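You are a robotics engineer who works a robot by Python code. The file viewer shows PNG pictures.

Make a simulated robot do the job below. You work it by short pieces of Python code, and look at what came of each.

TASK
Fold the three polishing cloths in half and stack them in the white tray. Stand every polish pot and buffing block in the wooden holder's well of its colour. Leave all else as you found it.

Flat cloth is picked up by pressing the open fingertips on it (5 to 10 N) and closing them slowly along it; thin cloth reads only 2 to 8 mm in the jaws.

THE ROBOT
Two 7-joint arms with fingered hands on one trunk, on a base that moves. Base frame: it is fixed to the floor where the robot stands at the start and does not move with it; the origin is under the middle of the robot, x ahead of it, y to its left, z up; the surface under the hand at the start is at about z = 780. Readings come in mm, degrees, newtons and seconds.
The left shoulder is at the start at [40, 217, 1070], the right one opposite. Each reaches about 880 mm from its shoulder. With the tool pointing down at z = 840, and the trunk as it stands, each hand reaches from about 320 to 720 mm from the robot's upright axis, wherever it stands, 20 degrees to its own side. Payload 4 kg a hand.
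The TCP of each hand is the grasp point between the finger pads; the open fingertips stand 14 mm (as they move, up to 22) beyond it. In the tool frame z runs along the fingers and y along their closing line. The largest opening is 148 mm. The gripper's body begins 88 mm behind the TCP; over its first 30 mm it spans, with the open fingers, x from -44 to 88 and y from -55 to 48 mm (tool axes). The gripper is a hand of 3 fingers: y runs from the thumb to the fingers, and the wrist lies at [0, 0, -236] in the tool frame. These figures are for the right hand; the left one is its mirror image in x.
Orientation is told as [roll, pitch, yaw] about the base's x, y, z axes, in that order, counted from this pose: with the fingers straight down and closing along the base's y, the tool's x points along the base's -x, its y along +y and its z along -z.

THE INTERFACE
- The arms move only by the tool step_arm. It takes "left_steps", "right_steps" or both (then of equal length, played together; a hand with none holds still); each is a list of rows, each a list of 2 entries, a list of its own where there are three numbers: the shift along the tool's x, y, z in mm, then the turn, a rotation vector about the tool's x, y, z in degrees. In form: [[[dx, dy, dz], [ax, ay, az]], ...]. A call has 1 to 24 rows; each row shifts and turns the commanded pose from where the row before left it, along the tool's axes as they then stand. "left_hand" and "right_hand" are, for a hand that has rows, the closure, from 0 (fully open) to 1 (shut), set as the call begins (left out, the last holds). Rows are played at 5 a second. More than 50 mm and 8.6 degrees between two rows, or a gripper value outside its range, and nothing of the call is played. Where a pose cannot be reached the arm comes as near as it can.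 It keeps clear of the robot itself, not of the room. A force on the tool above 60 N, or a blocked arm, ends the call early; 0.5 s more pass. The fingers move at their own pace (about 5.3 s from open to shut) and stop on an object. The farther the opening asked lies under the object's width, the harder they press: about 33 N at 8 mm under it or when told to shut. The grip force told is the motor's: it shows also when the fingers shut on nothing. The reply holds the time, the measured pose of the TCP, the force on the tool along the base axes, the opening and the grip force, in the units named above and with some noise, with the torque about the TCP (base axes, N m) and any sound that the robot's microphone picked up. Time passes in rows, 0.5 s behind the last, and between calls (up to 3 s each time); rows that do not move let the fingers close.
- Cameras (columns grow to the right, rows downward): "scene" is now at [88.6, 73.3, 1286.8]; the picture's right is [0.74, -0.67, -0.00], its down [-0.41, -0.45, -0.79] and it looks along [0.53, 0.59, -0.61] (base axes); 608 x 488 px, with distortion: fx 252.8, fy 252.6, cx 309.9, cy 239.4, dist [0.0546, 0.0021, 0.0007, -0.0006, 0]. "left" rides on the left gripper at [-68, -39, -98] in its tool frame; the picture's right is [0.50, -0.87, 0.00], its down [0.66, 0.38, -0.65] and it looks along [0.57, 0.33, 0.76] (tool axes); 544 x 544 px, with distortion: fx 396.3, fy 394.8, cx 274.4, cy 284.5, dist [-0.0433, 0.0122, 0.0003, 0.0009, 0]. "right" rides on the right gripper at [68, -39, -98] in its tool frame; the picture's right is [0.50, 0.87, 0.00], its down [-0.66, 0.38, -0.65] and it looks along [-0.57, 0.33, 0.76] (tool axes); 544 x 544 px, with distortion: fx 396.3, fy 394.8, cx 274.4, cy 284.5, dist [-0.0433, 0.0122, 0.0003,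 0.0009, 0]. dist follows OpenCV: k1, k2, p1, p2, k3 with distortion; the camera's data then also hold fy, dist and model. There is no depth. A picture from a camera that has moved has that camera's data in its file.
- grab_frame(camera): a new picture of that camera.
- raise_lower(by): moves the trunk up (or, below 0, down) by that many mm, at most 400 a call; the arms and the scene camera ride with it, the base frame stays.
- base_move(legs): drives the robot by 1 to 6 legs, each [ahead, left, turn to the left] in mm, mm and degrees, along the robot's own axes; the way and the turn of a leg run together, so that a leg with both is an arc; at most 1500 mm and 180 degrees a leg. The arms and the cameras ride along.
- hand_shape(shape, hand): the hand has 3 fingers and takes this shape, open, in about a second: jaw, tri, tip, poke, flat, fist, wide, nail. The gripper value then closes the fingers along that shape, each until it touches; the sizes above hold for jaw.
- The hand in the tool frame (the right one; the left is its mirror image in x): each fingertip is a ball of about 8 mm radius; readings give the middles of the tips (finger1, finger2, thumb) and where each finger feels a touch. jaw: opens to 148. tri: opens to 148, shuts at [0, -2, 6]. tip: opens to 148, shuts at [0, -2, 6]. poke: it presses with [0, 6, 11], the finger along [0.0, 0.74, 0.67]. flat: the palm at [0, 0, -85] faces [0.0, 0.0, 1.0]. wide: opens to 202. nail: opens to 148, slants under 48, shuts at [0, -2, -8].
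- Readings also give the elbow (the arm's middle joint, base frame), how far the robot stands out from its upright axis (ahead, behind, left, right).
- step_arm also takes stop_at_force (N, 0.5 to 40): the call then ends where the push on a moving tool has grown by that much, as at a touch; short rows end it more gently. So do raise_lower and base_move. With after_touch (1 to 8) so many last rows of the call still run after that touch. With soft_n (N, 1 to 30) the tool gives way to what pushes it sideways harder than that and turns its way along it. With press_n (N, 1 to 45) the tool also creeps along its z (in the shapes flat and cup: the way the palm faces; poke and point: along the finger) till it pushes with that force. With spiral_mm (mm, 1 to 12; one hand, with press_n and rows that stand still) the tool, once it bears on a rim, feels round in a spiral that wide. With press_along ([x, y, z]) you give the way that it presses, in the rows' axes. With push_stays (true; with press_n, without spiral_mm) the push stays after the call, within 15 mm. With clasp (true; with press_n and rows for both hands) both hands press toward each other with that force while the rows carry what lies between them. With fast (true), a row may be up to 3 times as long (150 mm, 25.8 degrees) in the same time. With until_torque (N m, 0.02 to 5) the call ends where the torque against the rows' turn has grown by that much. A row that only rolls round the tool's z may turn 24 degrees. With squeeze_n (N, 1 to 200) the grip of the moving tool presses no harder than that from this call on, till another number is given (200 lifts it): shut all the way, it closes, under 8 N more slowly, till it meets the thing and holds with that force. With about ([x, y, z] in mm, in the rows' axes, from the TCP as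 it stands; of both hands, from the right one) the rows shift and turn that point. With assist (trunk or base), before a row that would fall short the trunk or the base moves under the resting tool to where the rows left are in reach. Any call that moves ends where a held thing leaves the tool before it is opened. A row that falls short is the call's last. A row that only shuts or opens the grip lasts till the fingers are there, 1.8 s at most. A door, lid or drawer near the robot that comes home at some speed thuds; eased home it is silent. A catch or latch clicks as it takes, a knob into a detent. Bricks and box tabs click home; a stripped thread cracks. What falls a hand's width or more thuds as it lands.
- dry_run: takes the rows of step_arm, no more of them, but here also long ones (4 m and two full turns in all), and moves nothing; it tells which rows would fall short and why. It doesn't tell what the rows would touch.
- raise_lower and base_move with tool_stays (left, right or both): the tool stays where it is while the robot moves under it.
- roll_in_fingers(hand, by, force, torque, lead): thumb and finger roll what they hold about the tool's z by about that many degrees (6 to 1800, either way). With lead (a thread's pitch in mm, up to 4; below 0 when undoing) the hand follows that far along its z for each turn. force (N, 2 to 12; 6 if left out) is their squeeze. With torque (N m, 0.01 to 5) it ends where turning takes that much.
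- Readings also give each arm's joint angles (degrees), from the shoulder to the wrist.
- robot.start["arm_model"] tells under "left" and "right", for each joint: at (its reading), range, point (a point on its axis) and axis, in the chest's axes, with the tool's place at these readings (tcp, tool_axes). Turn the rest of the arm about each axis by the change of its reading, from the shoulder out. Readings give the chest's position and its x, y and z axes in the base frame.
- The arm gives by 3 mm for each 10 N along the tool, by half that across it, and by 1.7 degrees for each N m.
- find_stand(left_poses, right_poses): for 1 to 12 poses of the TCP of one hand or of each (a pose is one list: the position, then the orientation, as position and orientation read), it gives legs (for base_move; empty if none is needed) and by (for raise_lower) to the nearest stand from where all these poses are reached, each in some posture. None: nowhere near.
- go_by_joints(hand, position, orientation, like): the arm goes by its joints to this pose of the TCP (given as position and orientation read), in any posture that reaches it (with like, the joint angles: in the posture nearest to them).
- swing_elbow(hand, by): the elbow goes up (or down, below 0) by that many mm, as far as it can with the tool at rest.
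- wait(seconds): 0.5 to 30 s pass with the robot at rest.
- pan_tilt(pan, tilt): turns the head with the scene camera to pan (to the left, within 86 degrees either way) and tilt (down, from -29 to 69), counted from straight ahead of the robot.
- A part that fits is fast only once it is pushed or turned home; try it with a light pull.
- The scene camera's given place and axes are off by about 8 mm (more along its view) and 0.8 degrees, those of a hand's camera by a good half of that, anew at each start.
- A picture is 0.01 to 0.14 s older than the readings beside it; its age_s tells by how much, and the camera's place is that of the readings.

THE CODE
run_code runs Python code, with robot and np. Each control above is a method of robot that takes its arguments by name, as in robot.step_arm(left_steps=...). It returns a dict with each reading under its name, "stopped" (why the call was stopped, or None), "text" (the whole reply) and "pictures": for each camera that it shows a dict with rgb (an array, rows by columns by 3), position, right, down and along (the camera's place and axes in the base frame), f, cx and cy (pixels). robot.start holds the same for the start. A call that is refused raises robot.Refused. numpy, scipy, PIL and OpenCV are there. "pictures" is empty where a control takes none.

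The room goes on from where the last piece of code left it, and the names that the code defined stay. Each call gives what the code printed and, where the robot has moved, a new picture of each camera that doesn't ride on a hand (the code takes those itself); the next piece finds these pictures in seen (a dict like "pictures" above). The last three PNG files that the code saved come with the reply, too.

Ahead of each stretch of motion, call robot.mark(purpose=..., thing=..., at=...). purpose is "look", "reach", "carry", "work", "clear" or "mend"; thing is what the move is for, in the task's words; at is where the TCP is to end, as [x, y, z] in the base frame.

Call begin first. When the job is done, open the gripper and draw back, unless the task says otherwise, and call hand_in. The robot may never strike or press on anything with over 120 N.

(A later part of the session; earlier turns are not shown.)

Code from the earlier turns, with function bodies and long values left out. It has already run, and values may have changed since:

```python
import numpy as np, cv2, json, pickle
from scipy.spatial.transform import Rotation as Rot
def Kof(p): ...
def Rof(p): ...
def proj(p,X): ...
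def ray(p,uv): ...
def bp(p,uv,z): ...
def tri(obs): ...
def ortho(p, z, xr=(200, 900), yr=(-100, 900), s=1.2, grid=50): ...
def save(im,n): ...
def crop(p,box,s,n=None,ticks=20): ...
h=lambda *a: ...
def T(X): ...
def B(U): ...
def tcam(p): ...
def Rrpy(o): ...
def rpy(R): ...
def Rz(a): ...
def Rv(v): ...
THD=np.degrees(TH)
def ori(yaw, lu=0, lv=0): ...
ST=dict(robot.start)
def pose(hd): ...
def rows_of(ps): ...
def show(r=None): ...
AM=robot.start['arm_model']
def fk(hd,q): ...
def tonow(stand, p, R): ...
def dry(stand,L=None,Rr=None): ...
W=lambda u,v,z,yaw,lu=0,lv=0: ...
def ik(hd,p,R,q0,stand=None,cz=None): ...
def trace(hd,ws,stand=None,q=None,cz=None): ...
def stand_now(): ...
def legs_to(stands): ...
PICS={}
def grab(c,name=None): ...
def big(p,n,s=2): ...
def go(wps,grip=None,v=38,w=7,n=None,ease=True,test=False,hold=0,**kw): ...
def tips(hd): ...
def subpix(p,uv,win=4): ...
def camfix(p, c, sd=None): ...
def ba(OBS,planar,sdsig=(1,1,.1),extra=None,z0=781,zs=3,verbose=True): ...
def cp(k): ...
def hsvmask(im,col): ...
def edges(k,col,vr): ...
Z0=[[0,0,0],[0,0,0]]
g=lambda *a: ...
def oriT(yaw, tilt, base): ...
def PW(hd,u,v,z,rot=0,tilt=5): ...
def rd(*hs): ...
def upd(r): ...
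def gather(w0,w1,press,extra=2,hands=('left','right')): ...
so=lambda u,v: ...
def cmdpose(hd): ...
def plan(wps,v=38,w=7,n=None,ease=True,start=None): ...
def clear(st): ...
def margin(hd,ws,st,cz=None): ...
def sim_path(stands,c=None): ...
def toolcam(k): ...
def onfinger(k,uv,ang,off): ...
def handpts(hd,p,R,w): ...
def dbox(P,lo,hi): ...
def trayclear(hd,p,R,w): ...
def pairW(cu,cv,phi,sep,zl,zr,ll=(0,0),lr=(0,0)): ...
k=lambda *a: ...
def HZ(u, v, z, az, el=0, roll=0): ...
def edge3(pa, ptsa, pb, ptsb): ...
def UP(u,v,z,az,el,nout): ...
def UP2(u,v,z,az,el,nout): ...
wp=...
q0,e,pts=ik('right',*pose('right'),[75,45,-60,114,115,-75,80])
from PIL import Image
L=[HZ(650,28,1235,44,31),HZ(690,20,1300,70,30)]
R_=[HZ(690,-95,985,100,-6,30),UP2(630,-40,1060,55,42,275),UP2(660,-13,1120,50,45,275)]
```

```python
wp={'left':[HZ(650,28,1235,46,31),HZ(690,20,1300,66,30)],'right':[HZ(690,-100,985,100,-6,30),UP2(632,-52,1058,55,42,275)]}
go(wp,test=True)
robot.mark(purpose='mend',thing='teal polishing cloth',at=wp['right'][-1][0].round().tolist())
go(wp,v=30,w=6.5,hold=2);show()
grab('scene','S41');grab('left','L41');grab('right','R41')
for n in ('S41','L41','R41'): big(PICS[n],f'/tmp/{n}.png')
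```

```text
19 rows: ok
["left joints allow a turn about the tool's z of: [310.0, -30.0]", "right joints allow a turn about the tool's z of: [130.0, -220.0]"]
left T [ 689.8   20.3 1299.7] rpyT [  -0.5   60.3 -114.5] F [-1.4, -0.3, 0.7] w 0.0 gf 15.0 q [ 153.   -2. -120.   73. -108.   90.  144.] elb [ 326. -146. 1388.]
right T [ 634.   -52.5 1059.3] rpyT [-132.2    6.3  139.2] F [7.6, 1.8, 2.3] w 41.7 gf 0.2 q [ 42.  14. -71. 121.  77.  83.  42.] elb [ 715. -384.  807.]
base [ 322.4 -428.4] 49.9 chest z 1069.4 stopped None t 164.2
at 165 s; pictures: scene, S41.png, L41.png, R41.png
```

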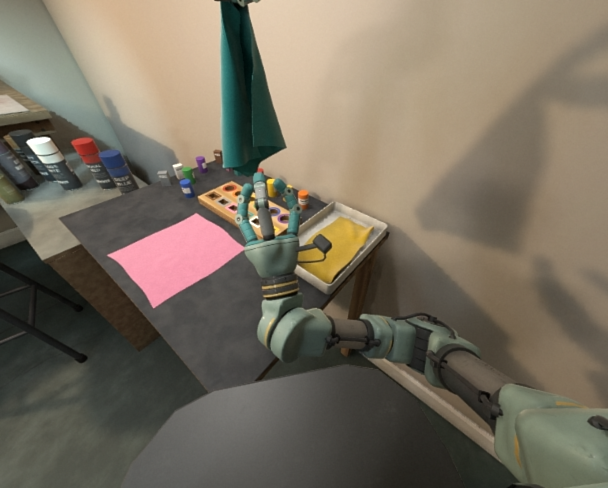

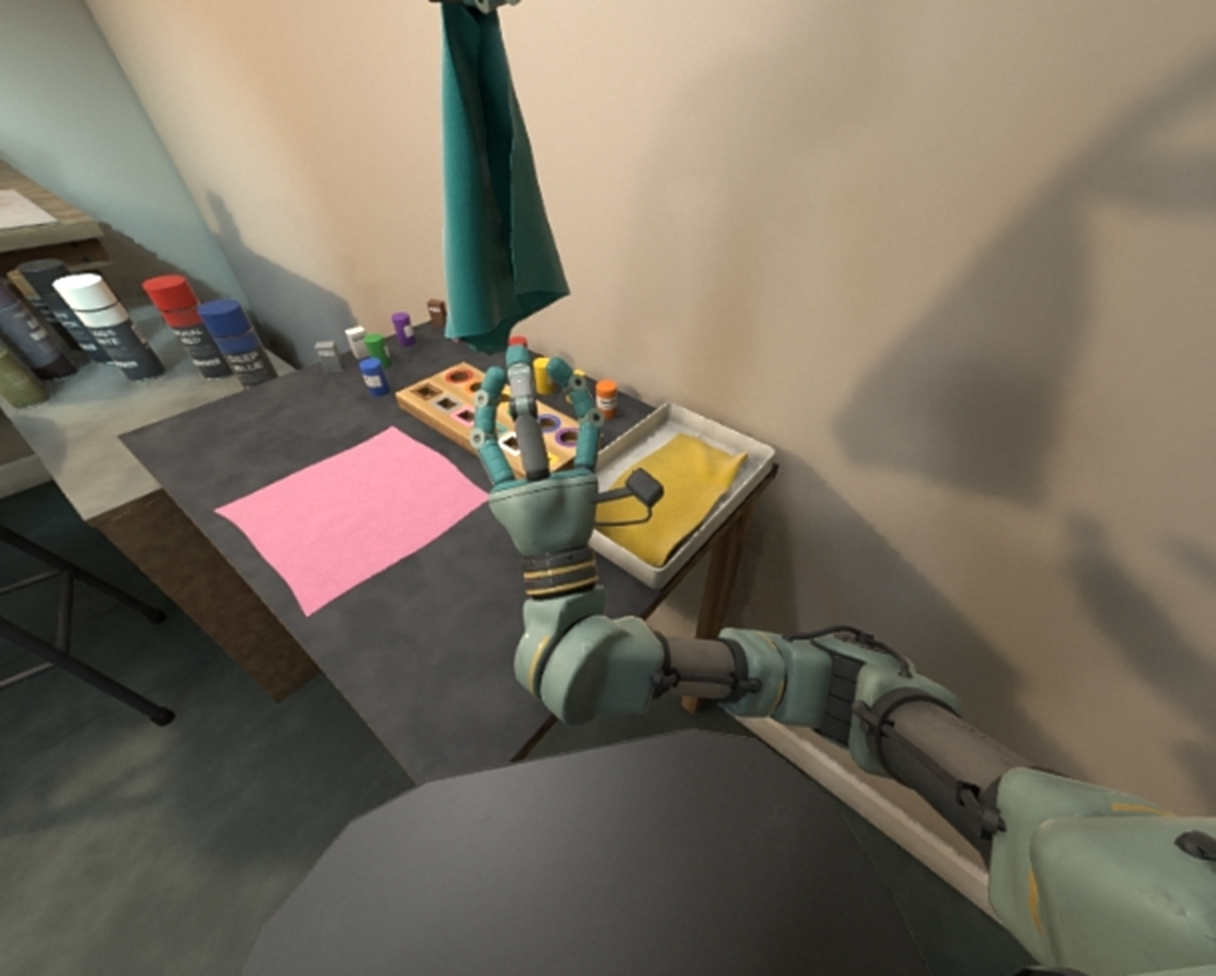

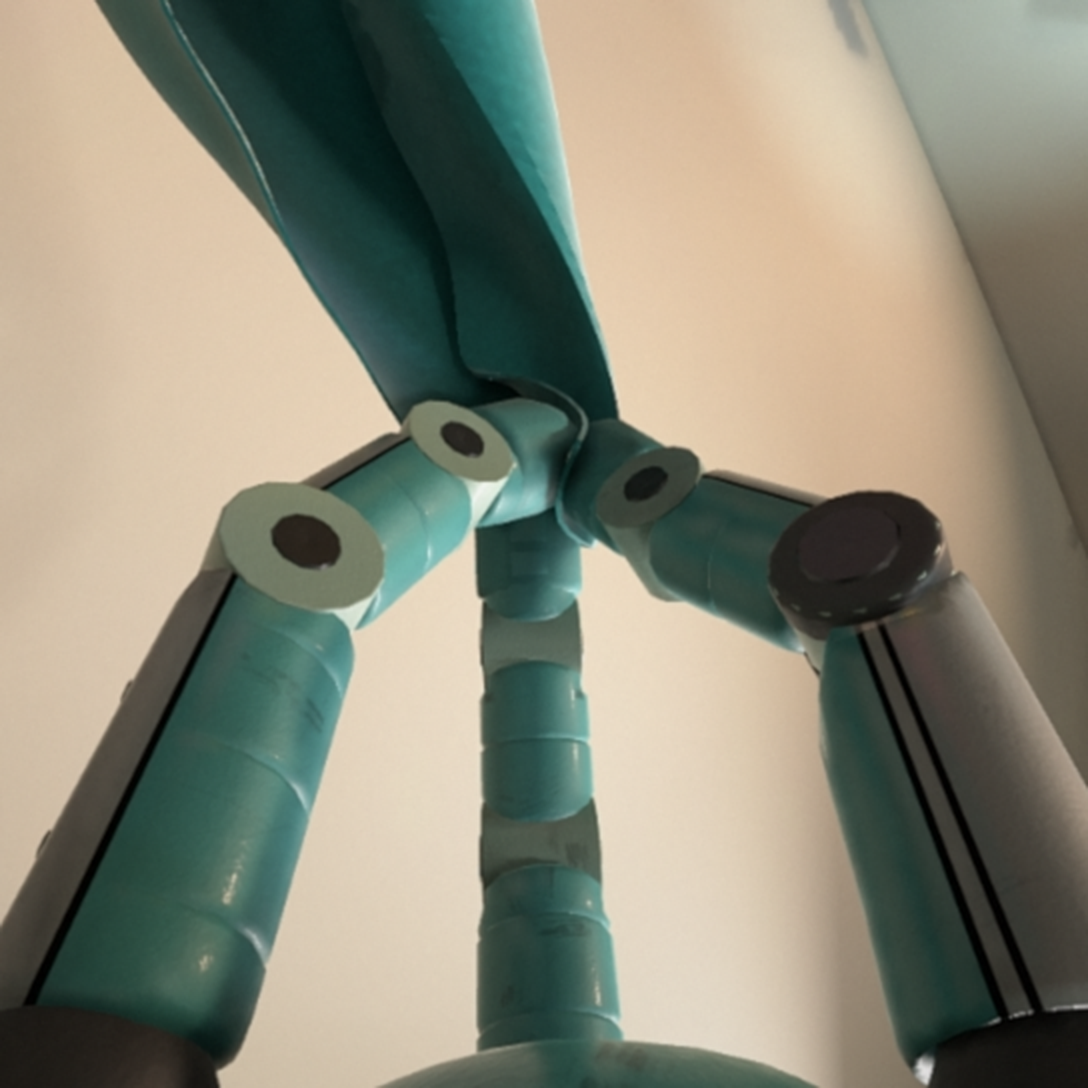

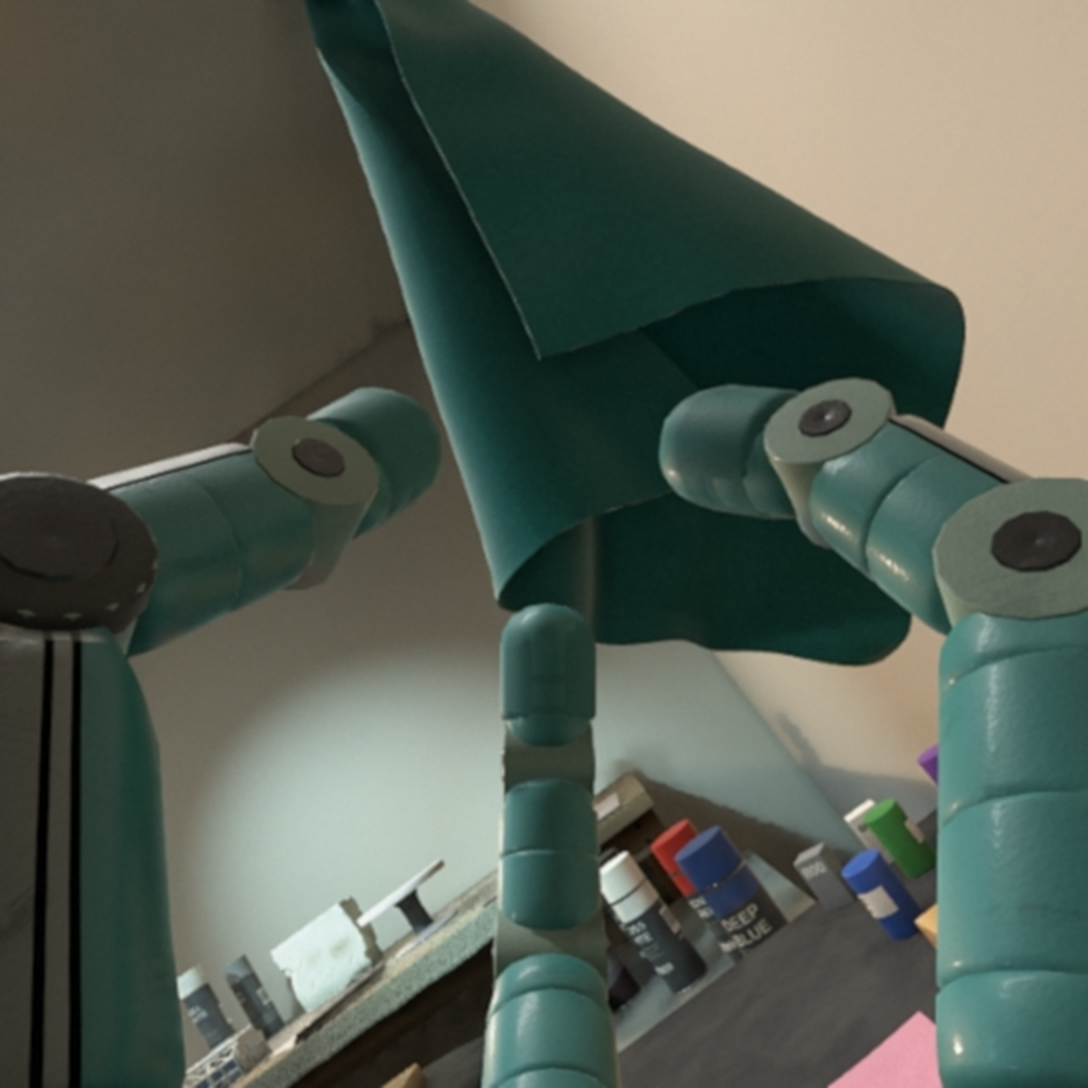

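```python
grab('scene','S42');grab('right','R42')
im=crop(PICS['S42'],(200,60,310,200),7,'/tmp/a.png',ticks=10)
im=(np.clip(im/255.,0,1)**.6*255).astype(np.uint8);save(im,'/tmp/a.png')
im=crop(PICS['R42'],(140,0,500,350),3,'/tmp/b.png');im=(np.clip(im/255.,0,1)**.6*255).astype(np.uint8);save(im,'/tmp/b.png')
```

```text
at 166 s; pictures: a.png, b.png
```

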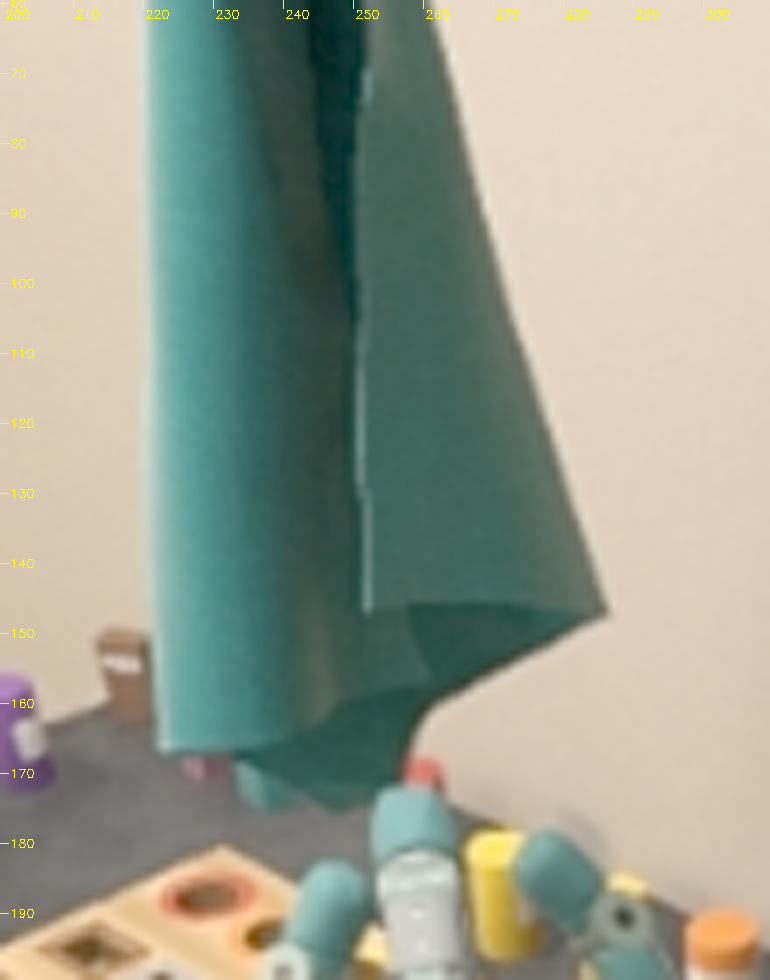

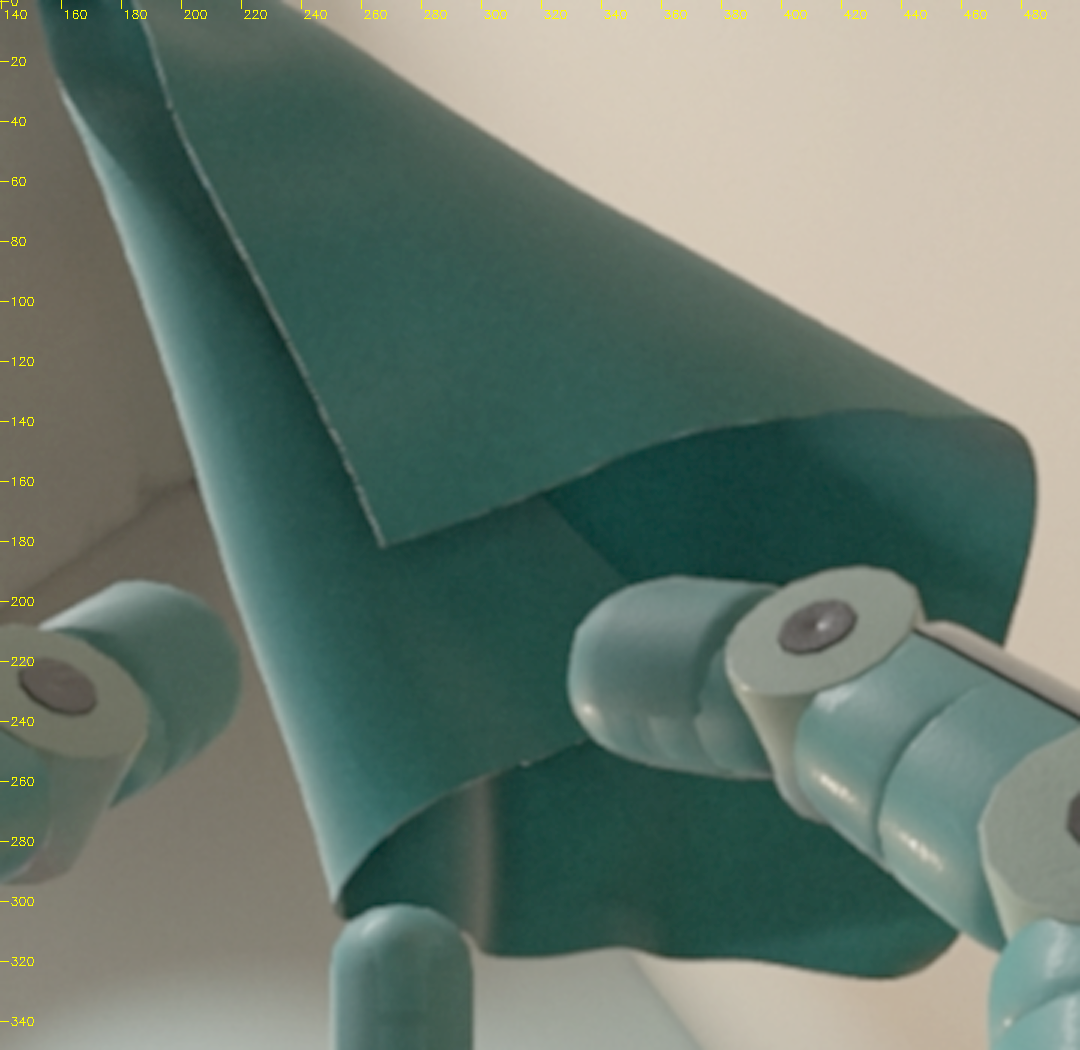

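```python
S_,R_=cp('S42'),cp('R42')
X,e=tri([(S_,(251.9,147.1)),(R_,(267.5,181.8))]);print('corner',T(X),e);C0=T(X)
print('free edge');edge3(S_,[(251.5,135),(251.2,120),(251,105),(250.5,90),(251.5,70)],R_,[(267.5,182),(253,147),(233,107),(213,70),(198,38),(188,5)])
print('bottom');edge3(R_,[(300,171),(330,159),(360,147),(400,138),(440,136),(465,137),(480,144)],S_,[(251.9,147.1),(256,146),(260,145.3),(270,145.2),(280,146),(286,147)])
print('lobe');edge3(R_,[(251,302),(265,282),(285,266),(310,255),(335,246)],S_,[(223,166.5),(237,166.5),(244,163),(250,160),(259,157.5)])
print(tips('right'));print(T(S_['position']),T(R_['position']))
tp=B(tips('right')) if tips('right') is not None else None
print(proj(S_,tp),proj(R_,tp))
```

```text
corner [ 657.8   -8.2 1107. ] [0.7, 0.7]
free edge
[ 663.2   -4.2 1123.9] [0.0, 0.0]
[ 668.    -2.8 1145.5] [0.1, 0.1]
[ 671.8   -2.8 1166.3] [0.1, 0.1]
[ 675.5   -2.2 1185.6] [0.0, 0.0]
[ 682.1   -2.5 1209.5] [0.1, 0.1]
bottom
[ 674.    -5.8 1103.7] [0.0, 0.0]
[ 688.3   -6.1 1100. ] [0.1, 0.1]
[ 702.3   -7.5 1096. ] [0.0, 0.0]
[ 720.4   -5.9 1089. ] [0.0, 0.0]
[ 739.3   -0.3 1080.3] [0.0, 0.0]
[ 752.1    5.5 1074. ] [0.2, 0.2]
[ 761.8   14.8 1068.5] [0.5, 0.5]
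lobe
[ 620.2   27.5 1074. ] [0.1, 0.1]
[ 631.4   12.4 1074.8] [0.1, 0.1]
[ 643.7   10.8 1075.1] [0.1, 0.1]
[ 657.3   14.9 1073.3] [0.0, 0.0]
[ 671.2   20.  1070.7] [0.0, 0.0]
[[ 661.8  -59.  1055.7]
 [ 624.9  -26.  1050.2]
 [ 622.1  -61.7 1084.7]]
[ 393.4 -350.4 1283.3] [ 622.7 -173.5 1032.6]
[[277.9 183.4]
 [249.4 188. ]
 [259.7 177.3]] [[361.6 224.6]
 [279.4 322.9]
 [198.4 224.5]]
at 166 s; pictures: none, as the robot has not moved
```

```python
def HF(u,v,z,az,elup,ins,k):
    # hand pointing az/elup; finger k (0 f1,1 f2,2 thumb) on the side 'ins' (table vector)
    a=np.radians(az);e=np.radians(elup);zc=np.array([np.cos(a)*np.cos(e),np.sin(a)*np.cos(e),np.sin(e)])
    n=np.array(ins,float);x=n-zc*(n@zc);x/=np.linalg.norm(x)
    return B([u,v,z]),Rz(THD)@np.c_[x,np.cross(zc,x),zc]@Rv([0,0,-(30,150,270)[k]])
for k,yaw in ((0,120),(1,240),(2,0)):
    print('--- k',k)
    Rr=[HF(672,-6,1118,50,48,(0,1,0),k),HF(760,-30,1130,75,15,(-.5,.3,-.8),k),HF(860,-20,1130,95,-20,(-.7,-.3,-.6),k),W(930,0,1080,yaw,-20,-35),W(955,0,1000,yaw,-25,-14),W(957,-102,820,yaw,-22,-20)]
    trace('right',Rr)
    print([round(np.degrees(Rot.from_matrix(a[1].T@b[1]).magnitude())) for a,b in zip([pose('right')]+Rr,Rr)],[Rot.from_matrix(a[1].T@b[1]).as_rotvec(degrees=True)[2].round() for a,b in zip([pose('right')]+Rr,Rr)])
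    r=robot.dry_run(right_steps=rows_of([pose('right')]+Rr));print(r['text'].split('\n')[:3])
```

```text
--- k 0
right [ 672.   -6. 1118.] q [ 59.  12. -76. 108.  78.  93. 163.] err 0.0 elb [ 754. -331.  888.] wr [ 571. -127.  943.]
right [ 760.  -30. 1130.] q [ 83.  43. -81. 128. 146.  69. 167.] err 0.0 elb [ 871. -469. 1037.] wr [ 701. -250. 1069.]
right [ 860.  -20. 1130.] q [ 86.  49. -83. 117. 164.  49. 172.] err 106.7 elb [ 878. -506. 1056.] wr [ 779. -245. 1081.]
right [ 930.   -0. 1080.] q [ 131.   33. -147.   88.  164.    1.  172.] err 98.2 elb [ 820. -466. 1256.] wr [ 895. -216. 1157.]
right [ 955.    0. 1000.] q [ 122.   29. -147.   73.  164.  -18.  172.] err 130.9 elb [ 827. -423. 1221.] wr [ 940. -186. 1126.]
right [ 957. -102.  820.] q [ 109.   41. -147.   82.  164.   -9.  172.] err 88.5 elb [ 866. -470. 1138.] wr [ 953. -263.  972.]
[114, 39, 42, 69, 21, 7] [np.float64(113.0), np.float64(-0.0), np.float64(12.0), np.float64(-55.0), np.float64(-5.0), np.float64(2.0)]
['right hand would fall short: row 3, 4, 5, 6 (row 3: joint 5, 7 at its end (1 is at the shoulder); short by 77.0 mm and 32.0 degrees; another posture of the arm reaches the last pose; with assist the robot looks for a place from which the rows are in reach)', 'right fingertips at the last pose, as now bent (base frame): [[960.0, 132.0, 805.0], [924.0, 166.0, 810.0], [969.0, 174.0, 828.0]]']
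--- k 1
right [ 672.   -6. 1118.] q [ 52.  10. -67. 108.  78.  81.  45.] err 0.0 elb [ 731. -338.  853.] wr [ 571. -127.  943.]
right [ 760.  -30. 1130.] q [ 77.  42. -74. 128. 148.  67.  42.] err 0.0 elb [ 868. -467. 1014.] wr [ 701. -250. 1069.]
right [ 860.  -20. 1130.] q [ 132.   42. -132.   92.  164.  -15.  129.] err 0.0 elb [ 834. -514. 1245.] wr [ 879. -241. 1211.]
right [ 930.   -0. 1080.] q [ 134.   17. -147.   70.  142.  -44.  123.] err 0.0 elb [ 758. -392. 1299.] wr [ 854. -132. 1260.]
right [ 955.    0. 1000.] q [ 121.    7. -147.   51.  145.  -68.  127.] err 0.0 elb [ 746. -310. 1237.] wr [ 856.  -55. 1207.]
right [ 957. -102.  820.] q [ 115.   28. -147.   88.   94.  -40.  156.] err 0.0 elb [ 832. -404. 1189.] wr [ 871. -180. 1025.]
[10, 39, 42, 69, 21, 7] [np.float64(-6.0), np.float64(-0.0), np.float64(12.0), np.float64(-55.0), np.float64(-5.0), np.float64(2.0)]
['every row is in reach', 'right fingertips at the last pose, as now bent (base frame): [[969.0, 175.0, 828.0], [959.0, 132.0, 804.0], [924.0, 166.0, 810.0]]']
--- k 2
right [ 672.   -6. 1118.] q [ 45.   6. -58. 107.  78.  69. -72.] err 0.0 elb [ 698. -343.  820.] wr [ 571. -127.  943.]
right [ 760.  -30. 1130.] q [ 72.  41. -67. 128. 151.  66. -84.] err 0.0 elb [ 863. -464.  992.] wr [ 701. -250. 1069.]
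right [ 860.  -20. 1130.] q [ 132.   42. -132.   92.  164.  -15.    9.] err 0.0 elb [ 834. -514. 1245.] wr [ 879. -241. 1211.]
right [ 930.   -0. 1080.] q [ 134.   17. -147.   70.  142.  -44.    3.] err 0.0 elb [ 758. -392. 1299.] wr [ 854. -132. 1260.]
right [ 955.    0. 1000.] q [ 121.    7. -147.   51.  145.  -68.    7.] err 0.0 elb [ 746. -310. 1237.] wr [ 856.  -55. 1207.]
right [ 957. -102.  820.] q [ 115.   28. -147.   88.   94.  -40.   36.] err 0.0 elb [ 833. -404. 1189.] wr [ 871. -181. 1025.]
[127, 39, 42, 69, 21, 7] [np.float64(-126.0), np.float64(-0.0), np.float64(12.0), np.float64(-55.0), np.float64(-5.0), np.float64(2.0)]
['every row is in reach', 'right fingertips at the last pose, as now bent (base frame): [[924.0, 165.0, 810.0], [969.0, 175.0, 828.0], [960.0, 133.0, 805.0]]']
at 166 s; pictures: scene
```

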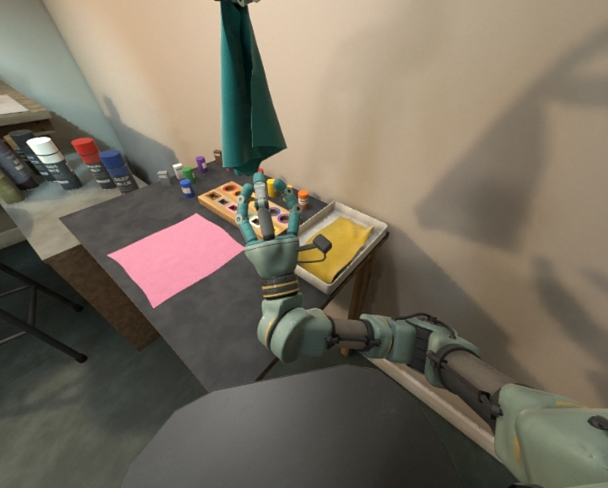

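```python
_cmdpose=cmdpose
RAW=[True]
def cmdpose(hd): return pose(hd) if RAW[0] else _cmdpose(hd)
wp={'right':[HF(646,-19,1096,42,28,(0,1,0),1),HF(678,-14.5,1119,42,28,(0,1,0),1)]}
rest=[HF(740,-60,1130,70,15,(-.7,.5,-.4),1),HF(840,-50,1130,85,-20,(-.8,-.1,-.5),1),W(920,-10,1080,235,-20,-35),W(955,0,1000,255,-25,-14),W(957,-102,820,265,-22,-20)]
r=robot.dry_run(right_steps=rows_of([pose('right')]+wp['right']+rest));print(r['text'].split('\n')[0])
trace('right',wp['right']+rest)
if 'every row' in r['text']:
    robot.mark(purpose='mend',thing='teal polishing cloth',at=wp['right'][-1][0].round().tolist())
    go(wp,grip={'right':1-32/148},v=14,w=5,hold=1);show();print(tips('right'))
    grab('scene','S43');grab('right','R43')
    im=crop(PICS['S43'],(200,60,310,200),7,ticks=10);save((np.clip(im/255.,0,1)**.6*255).astype(np.uint8),'/tmp/a.png')
    big(PICS['R43'],'/tmp/b.png')
```

```text
right hand would fall short: row 4, 5 (row 4: joint 3, 5 at its end (1 is at the shoulder); short by 20.0 mm and 8.0 degrees; another posture of the arm reaches the last pose; with assist the robot looks for a place from which the rows are in reach)
right [ 646.  -19. 1096.] q [ 43.  -2. -60. 118.  86.  94.  28.] err 0.0 elb [ 650. -313.  815.] wr [ 491. -158.  985.]
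right [ 678.  -15. 1119.] q [ 48.   1. -57. 118.  92.  93.  28.] err 0.0 elb [ 678. -310.  836.] wr [ 523. -154. 1008.]
right [ 740.  -60. 1130.] q [ 57.  32. -48. 137. 150.  80.  37.] err 0.0 elb [ 827. -435.  911.] wr [ 662. -274. 1069.]
right [ 840.  -50. 1130.] q [ 65.   3.   9. 108. 164. 140. -68.] err 0.0 elb [ 751. -292.  941.] wr [ 821. -271. 1211.]
right [ 920.  -10. 1080.] q [  82.   14.  -25.   75.  164.  135. -121.] err 0.0 elb [ 802. -315. 1044.] wr [ 844. -142. 1260.]
right [ 955.    0. 1000.] q [  86.    9.  -39.   51.  162.  129. -143.] err 0.0 elb [ 778. -285. 1069.] wr [ 856.  -55. 1207.]
right [ 957. -102.  820.] q [  52.   24.  -26.   88.  164.  124. -147.] err 0.0 elb [ 801. -411.  882.] wr [ 870. -181. 1025.]
at 166 s; pictures: scene
```

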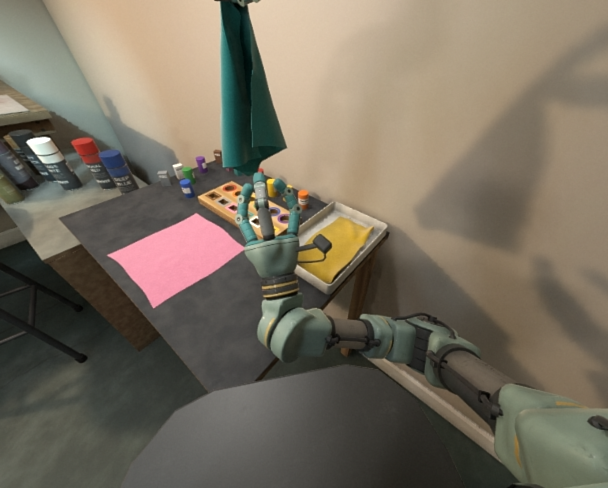

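```python
def zdir(az,el): a=np.radians(az);e=np.radians(el);return Rz(THD)@np.array([np.cos(a)*np.cos(e),np.sin(a)*np.cos(e),np.sin(e)])
def transport(R,z):
    ax=np.cross(R[:,2],z);s=np.linalg.norm(ax)
    return R if s<1e-9 else Rot.from_rotvec(ax/s*np.arctan2(s,R[:,2]@z)).as_matrix()@R
def turnpath(R0_,mids,end,fr=None):
    Rs=[];R=R0_
    for m in mids: R=transport(R,zdir(m[3],m[4]));Rs.append(R)
    Re=transport(R,end[1][:,2]);roll=Rot.from_matrix(Re.T@end[1]).as_rotvec(degrees=True)[2]
    fr=fr or np.arange(1,len(mids)+1)/(len(mids)+1)
    return [(B(m[:3]),R@Rv([0,0,roll*f])) for m,R,f in zip(mids,Rs,fr)]+[end],roll
for name,mids in dict(a=[(730,-65,1125,75,15),(790,-50,1120,112,-3),(880,-15,1080,105,-42)],
                      b=[(730,-65,1115,78,12),(790,-40,1100,120,-10),(880,-10,1060,115,-50)],
                      c=[(730,-65,1115,75,10),(820,-40,1100,100,-15),(900,-10,1060,80,-45)],
                      d=[(730,-65,1105,75,10),(800,-50,1060,105,-15),(890,-10,1030,95,-50)]).items():
    rest,roll=turnpath(wp['right'][-1][1],mids,W(955,0,1010,250,-25,-14))
    rest+=[W(957,-102,820,260,-22,-20)]
    r=robot.dry_run(right_steps=rows_of([pose('right')]+wp['right']+rest));print(name,round(roll),r['text'].split('\n')[0][:200])
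    q=trace('right',wp['right'][-1:]+rest)
```

```text
a -55 every row is in reach
right [ 678.  -15. 1119.] q [ 49.   1. -58. 118.  92.  95.  28.] err 0.0 elb [ 683. -309.  840.] wr [ 523. -154. 1008.]
right [ 730.  -65. 1125.] q [ 64.  39. -58. 138. 151.  74.  30.] err 0.0 elb [ 852. -466.  951.] wr [ 671. -285. 1064.]
right [ 790.  -50. 1120.] q [ 99.  55. -91. 101. 164. -21.  86.] err 0.0 elb [ 878. -546. 1104.] wr [ 878. -268. 1132.]
right [ 880.  -15. 1080.] q [ 119.   36. -114.   68.  156.  -60.  107.] err 0.0 elb [ 839. -449. 1210.] wr [ 925. -184. 1238.]
right [ 955.    0. 1010.] q [ 119.   10. -136.   49.  137.  -75.  121.] err 0.0 elb [ 758. -317. 1228.] wr [ 856.  -55. 1217.]
right [ 957. -102.  820.] q [ 111.   33. -137.   88.   91.  -49.  136.] err 0.0 elb [ 848. -422. 1164.] wr [ 871. -180. 1025.]
b -46 every row is in reach
right [ 678.  -15. 1119.] q [ 49.   1. -58. 118.  92.  95.  28.] err 0.0 elb [ 683. -309.  840.] wr [ 523. -154. 1008.]
right [ 730.  -65. 1115.] q [ 64.  42. -58. 138. 157.  70.  33.] err 0.0 elb [ 856. -479.  956.] wr [ 682. -290. 1066.]
right [ 790.  -40. 1100.] q [ 97.  51. -87.  91. 164. -40. 101.] err 0.0 elb [ 877. -516. 1100.] wr [ 906. -241. 1141.]
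right [ 880.  -10. 1060.] q [ 112.   29. -105.   52.  160.  -83.  114.] err 0.0 elb [ 830. -397. 1188.] wr [ 944. -147. 1241.]
right [ 955.    0. 1010.] q [ 116.   13. -126.   49.  129.  -81.  125.] err 0.0 elb [ 771. -321. 1213.] wr [ 856.  -55. 1217.]
right [ 957. -102.  820.] q [ 106.   37. -126.   88.   90.  -58.  136.] err 0.0 elb [ 859. -436. 1137.] wr [ 870. -180. 1025.]
c -75 every row is in reach
right [ 678.  -15. 1119.] q [ 49.   1. -58. 118.  92.  95.  28.] err 0.0 elb [ 683. -309.  840.] wr [ 523. -154. 1008.]
right [ 730.  -65. 1115.] q [ 65.  40. -58. 139. 156.  78.  23.] err 0.0 elb [ 855. -465.  960.] wr [ 670. -289. 1074.]
right [ 820.  -40. 1100.] q [ 126.   49. -125.  103.  164.   -8.   88.] err 0.0 elb [ 854. -540. 1204.] wr [ 860. -264. 1161.]
right [ 900.  -10. 1060.] q [ 135.   25. -147.   80.  153.  -31.  109.] err 0.0 elb [ 785. -432. 1292.] wr [ 871. -174. 1227.]
right [ 955.    0. 1010.] q [ 122.    7. -147.   49.  146.  -69.  116.] err 0.0 elb [ 744. -310. 1240.] wr [ 856.  -55. 1217.]
right [ 957. -102.  820.] q [ 115.   28. -147.   88.   94.  -40.  136.] err 0.0 elb [ 832. -404. 1189.] wr [ 871. -180. 1025.]
d -66 every row is in reach
right [ 678.  -15. 1119.] q [ 49.   1. -58. 118.  92.  95.  28.] err 0.0 elb [ 683. -309.  840.] wr [ 523. -154. 1008.]
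right [ 730.  -65. 1105.] q [ 64.  40. -58. 139. 155.  77.  25.] err 0.0 elb [ 853. -468.  952.] wr [ 670. -289. 1064.]
right [ 800.  -50. 1060.] q [ 117.   53. -119.  106.  164.  -10.   87.] err 0.0 elb [ 867. -546. 1166.] wr [ 859. -270. 1121.]
right [ 890.  -10. 1030.] q [ 127.   27. -138.   71.  162.  -48.  104.] err 0.0 elb [ 810. -421. 1250.] wr [ 903. -161. 1211.]
right [ 955.    0. 1010.] q [ 122.    7. -147.   49.  146.  -69.  116.] err 0.0 elb [ 744. -310. 1240.] wr [ 856.  -55. 1217.]
right [ 957. -102.  820.] q [ 115.   28. -147.   88.   94.  -40.  136.] err 0.0 elb [ 832. -404. 1189.] wr [ 871. -180. 1025.]
at 166 s; pictures: scene
```

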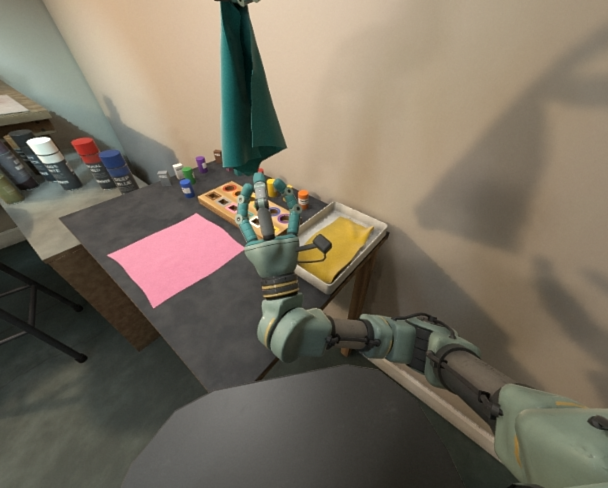

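```python
robot.mark(purpose='mend',thing='teal polishing cloth',at=wp['right'][-1][0].round().tolist())
go(wp,grip={'right':1-32/148},v=14,w=5,hold=1);show();print(tips('right'))
grab('scene','S43');grab('right','R43')
def gam(im,n,gm=.6): save((np.clip(im/255.,0,1)**gm*255).astype(np.uint8),n)
gam(crop(PICS['S43'],(200,60,310,200),7,ticks=10),'/tmp/a.png')
gam(crop(PICS['R43'],(0,0,544,544),2,ticks=0),'/tmp/b.png',.7)
```

```text
["right joints allow a turn about the tool's z of: [140.0, -200.0]"]
left T [ 689.4   20.4 1300.1] rpyT [   0.3   60.  -113.9] F [-0.9, -0.4, 0.4] w 0.0 gf 15.1 q [ 153.   -2. -120.   73. -108.   91.  144.] elb [ 326. -146. 1387.]
right T [ 677.8  -14.8 1119.2] rpyT [-118.3   -6.4  135.2] F [7.0, 1.4, 1.6] w 31.9 gf 0.0 q [ 47.   0. -57. 119.  91.  94.  27.] elb [ 675. -308.  834.]
base [ 322.4 -428.4] 49.9 chest z 1068.5 stopped None t 167.8
[[ 698.7  -20.9 1108.9]
 [ 671.2    7.7 1113.8]
 [ 675.7  -20.9 1143.2]]
at 169 s; pictures: scene, a.png, b.png
```

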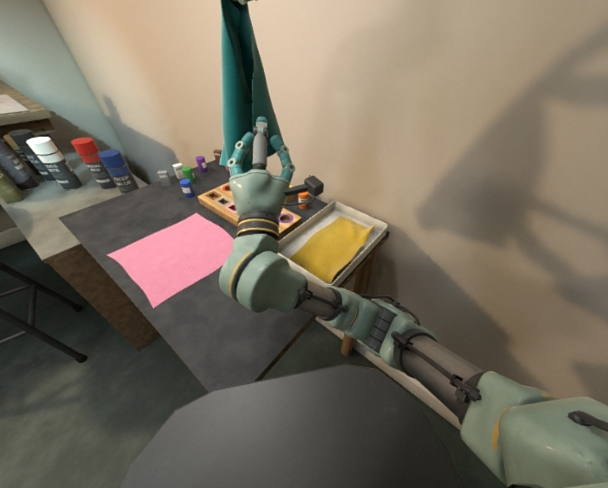

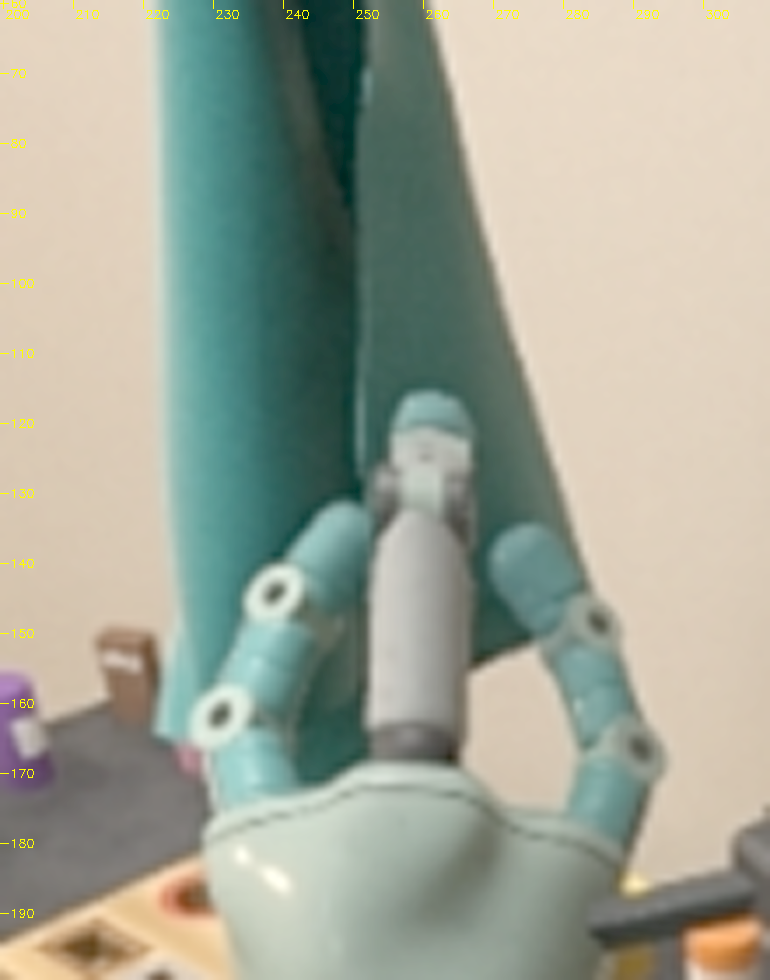

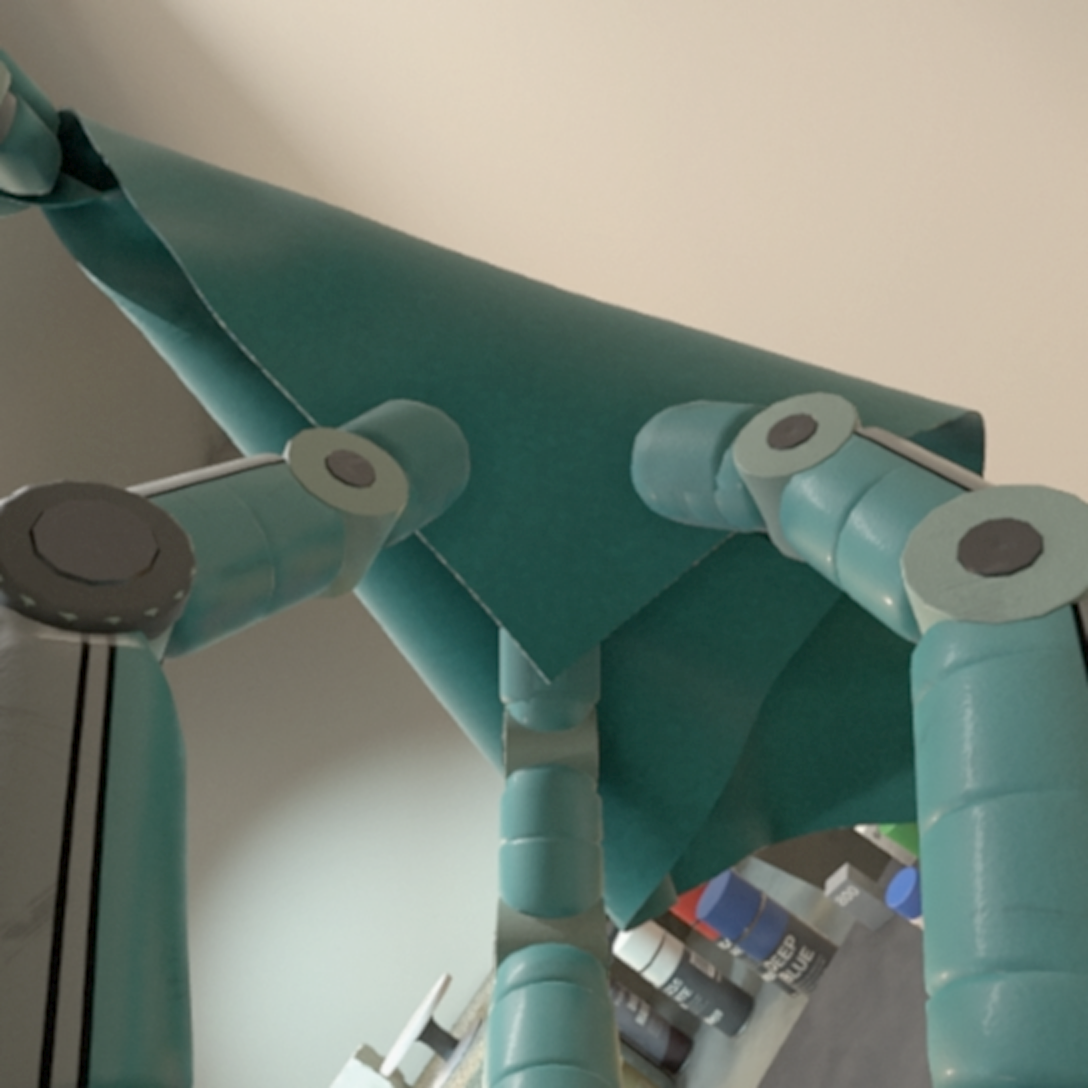

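```python
robot.mark(purpose='mend',thing='teal polishing cloth',at=pose('right')[0].round().tolist())
r=upd(robot.step_arm(right_steps=[Z0]*2,right_hand=1.0,squeeze_n=15));show();print(r['text'][-900:])
grab('right','R44');gam(crop(PICS['R44'],(0,0,544,544),2,ticks=0),'/tmp/b.png',.7)
```

```text
left T [ 689.5   20.5 1300.1] rpyT [   0.3   60.  -113.9] F [-1.1, -0.2, 0.5] w 0.0 gf 14.8 q [ 153.   -2. -120.   73. -108.   91.  144.] elb [ 326. -146. 1387.]
right T [ 677.8  -14.6 1118.9] rpyT [-118.3   -6.4  135.2] F [7.0, 1.4, 1.6] w 0.0 gf 15.0 q [ 47.   0. -57. 119.  91.  94.  27.] elb [ 675. -308.  834.]
base [ 322.4 -428.4] 49.9 chest z 1068.5 stopped None t 171.1
], [-0.3, -6.7, 7.1]]
left_joint angles: [153.0, -2.1, -119.7, 72.8, -107.9, 90.6, 143.8]
left_elbow: [353.0, -55.0, 1387.0]
right_position: [657.6, 164.8, 1118.9]
right_orientation: [-118.3, -6.4, 150.5]
right_contact_force: [7.0, 1.4, 1.6]
right_mean force: [7.0, 1.32, 1.57]
right_torque: [-0.01, -0.39, 0.61]
right_grip_width: 0.0
right_grip_force: 15.0
right_shape: jaw
right_fingertips: [[6.1, 2.7, 7.8], [-9.2, 5.5, 8.7], [0.8, -5.5, 7.0]]
right_joint angles: [47.4, 0.5, -56.9, 119.1, 91.4, 93.5, 27.0]
right_elbow: [732.0, -119.0, 834.0]
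right joints allow a turn about the tool's z of: [140.0, -200.0]
trunk travel left (down, up): [-239.0, 266.0]
robot x, y, heading: [424.0, -328.2, 65.2]
stands out: [600.0, 280.0, 280.0, 280.0]
chest position: [423.1, -323.9, 1068.5]
chest axes: [[0.4209, 0.9071, -0.004], [-0.9071, 0.4209, 0.0001], [0.0018, 0.0036, 1.0]]
head pan, tilt: [-10.1, 41.9]
at 172 s; pictures: scene, b.png
```

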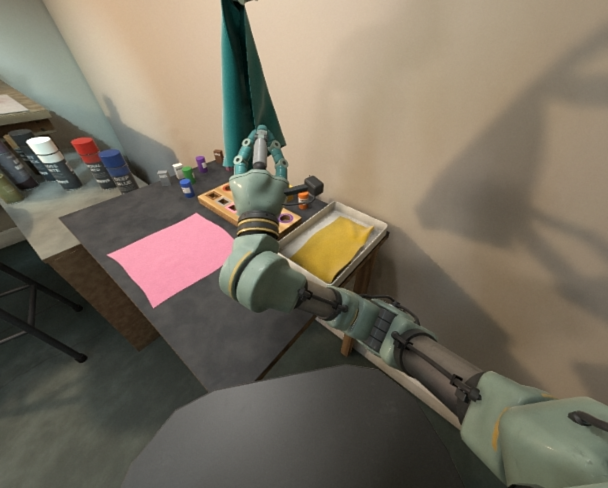

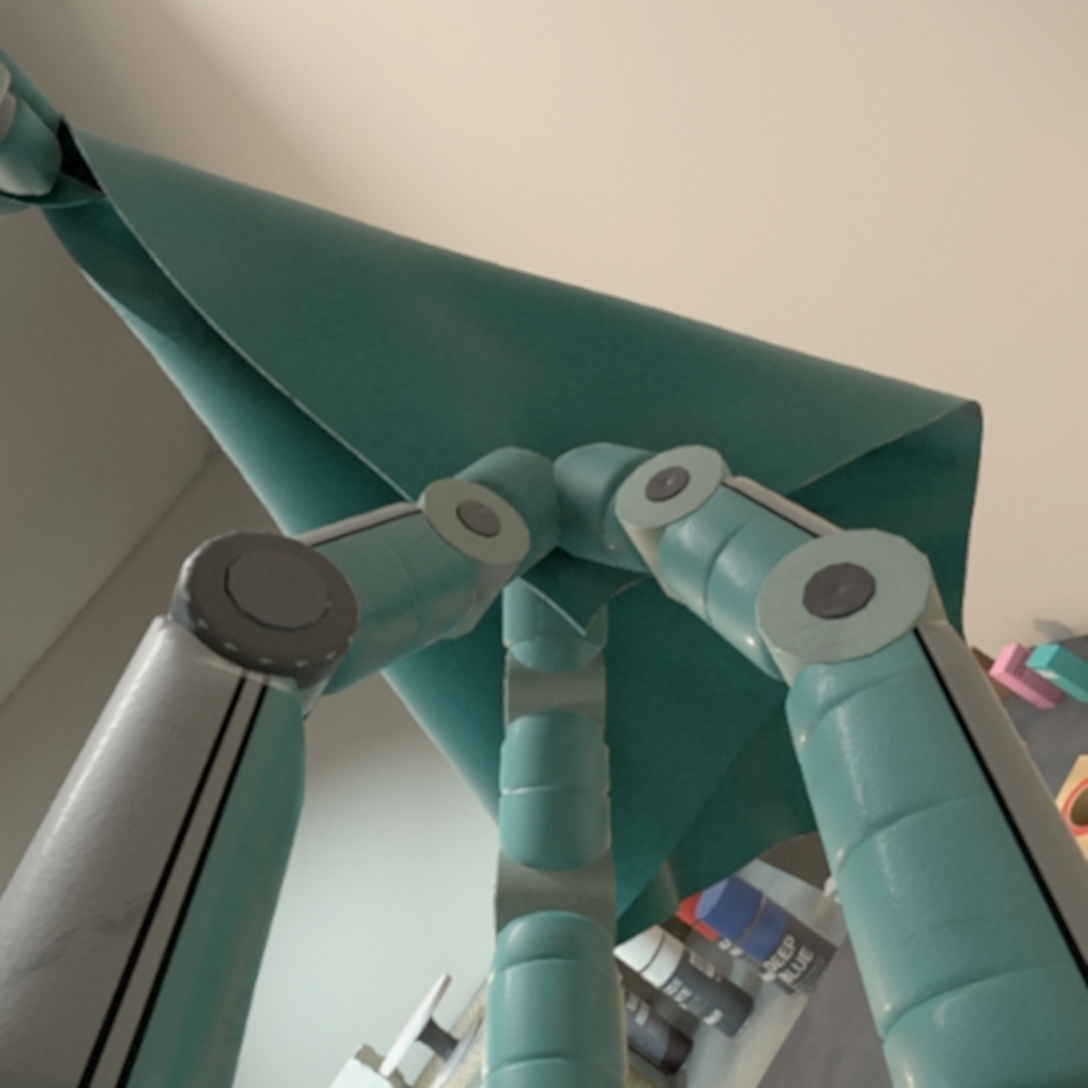

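```python
restR,roll=turnpath(pose('right')[1],[(730,-65,1125,75,15),(790,-55,1120,112,-3),(868,-35,1105,105,-42)],W(928,-30,1095,250,-25,-16))
restL,rollL=turnpath(pose('left')[1],[(690,8,1258,62,-36),(690,-10,1218,55,-46),(712,-25,1152,44,-57)],W(738,-30,1095,190,-18,-10))
print(roll,rollL)
wp={'left':restL,'right':restR}
pl=plan(wp,26,6)
def cen(P): return P[0]+6*P[1][:,2]
for a,b in zip(pl['left'],pl['right']):
    Pa,ra=handpts('left',*a,0);Pb,rb=handpts('right',*b,0)
    print(round(np.linalg.norm(cen(a)-cen(b))),round((np.linalg.norm(Pa[:,None]-Pb[None],axis=2)-ra[:,None]-rb[None]).min()),round((1003-Pb[:,0]-rb).min()),end=' | ')
print()
N=len(pl['left']);print(N)
sub={hd:x[::2]+[x[-1]] for hd,x in pl.items()}
r=robot.dry_run(**{hd+'_steps':rows_of(x) for hd,x in sub.items()});print(r['text'])
trace('left',restL);
```

```text
-55.155471458178994 47.98121201280113
179 131 303 | 175 128 297 | 169 118 287 | 165 111 277 | 161 105 264 | 157 101 252 | 154 97 240 | 150 95 224 | 147 95 208 | 144 96 192 | 142 97 170 | 141 97 142 | 140 99 114 | 140 102 87 | 141 105 62 | 142 107 53 | 144 104 46 | 146 99 39 | 149 96 33 | 152 93 29 | 156 92 27 | 159 92 28 | 164 92 35 | 168 91 44 | 172 86 53 | 176 82 64 | 180 78 61 | 184 74 58 | 187 66 56 | 190 50 55 | 191 42 53 | 
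31
every row is in reach
left fingertips at the last pose, as now bent (base frame): [[714.0, 165.0, 1085.0], [724.0, 161.0, 1089.0], [718.0, 174.0, 1089.0]]
right fingertips at the last pose, as now bent (base frame): [[908.0, 225.0, 1092.0], [911.0, 211.0, 1086.0], [900.0, 220.0, 1087.0]]
left [ 690.    8. 1258.] q [ 150.    1. -118.   78. -105.   88.  135.] err 0.0 elb [ 324. -126. 1381.] wr [ 601. -160. 1397.]
left [ 690.  -10. 1218.] q [ 147.    4. -114.   80.  -99.   87.  122.] err 0.0 elb [ 321. -100. 1370.] wr [ 596. -144. 1388.]
left [ 712.  -25. 1152.] q [ 138.    4. -111.   78.  -94.   85.  108.] err 0.0 elb [ 345.  -66. 1336.] wr [ 620. -114. 1350.]
left [ 738.  -30. 1095.] q [ 128.    1. -110.   66.  -87.   89.   84.] err 0.0 elb [ 388.  -50. 1290.] wr [ 666.  -70. 1316.]
at 175 s; pictures: scene
```

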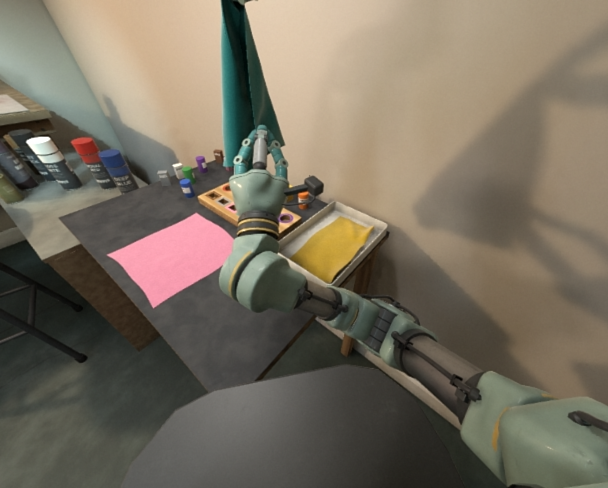

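```python
restR,roll=turnpath(pose('right')[1],[(730,-65,1125,75,15),(786,-55,1120,109,-5),(862,-35,1105,97,-43)],W(924,-30,1095,250,-25,-16))
restL,rollL=turnpath(pose('left')[1],[(690,8,1258,62,-36),(690,-10,1218,55,-46),(712,-25,1152,44,-57)],W(738,-30,1095,190,-18,-10))
wp={'left':restL,'right':restR}
pl=plan(wp,26,6)
print(min(round((1003-Pb[:,0]-rb).min()) for Pb,rb in (handpts('right',*b,0) for b in pl['right'])))
sub={hd:x[::2]+[x[-1]] for hd,x in pl.items()}
r=robot.dry_run(**{hd+'_steps':rows_of(x) for hd,x in sub.items()});print(r['text'].split('\n')[0])
if 'every row' in r['text']:
    robot.mark(purpose='mend',thing='teal polishing cloth',at=wp['right'][-1][0].round().tolist())
    go(wp,v=26,w=6,hold=2);show()
    grab('scene','S45');grab('left','L45');grab('right','R45')
    for n in ('S45','L45','R45'): big(PICS[n],f'/tmp/{n}.png')
```

```text
57
every row is in reach
["left joints allow a turn about the tool's z of: [250.0, -90.0]", "right joints allow a turn about the tool's z of: [50.0, -320.0]"]
left T [ 737.5  -28.7 1094.5] rpyT [  -7.1   19.3 -171.1] F [-0.4, 0.3, 0.1] w 0.0 gf 15.2 q [ 130.    1. -111.   67.  -85.   88.   85.] elb [ 383.  -52. 1296.]
right T [ 924.2  -29.4 1094.9] rpyT [  18.6   23.2 -106. ] F [2.5, 0.5, -0.1] w 0.0 gf 14.7 q [ 128.   18. -123.   61.  132.  -87.  131.] elb [ 766. -369. 1273.]
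base [ 322.4 -428.4] 49.9 chest z 1068.4 stopped None t 187.3
at 188 s; pictures: scene, S45.png, L45.png, R45.png
```

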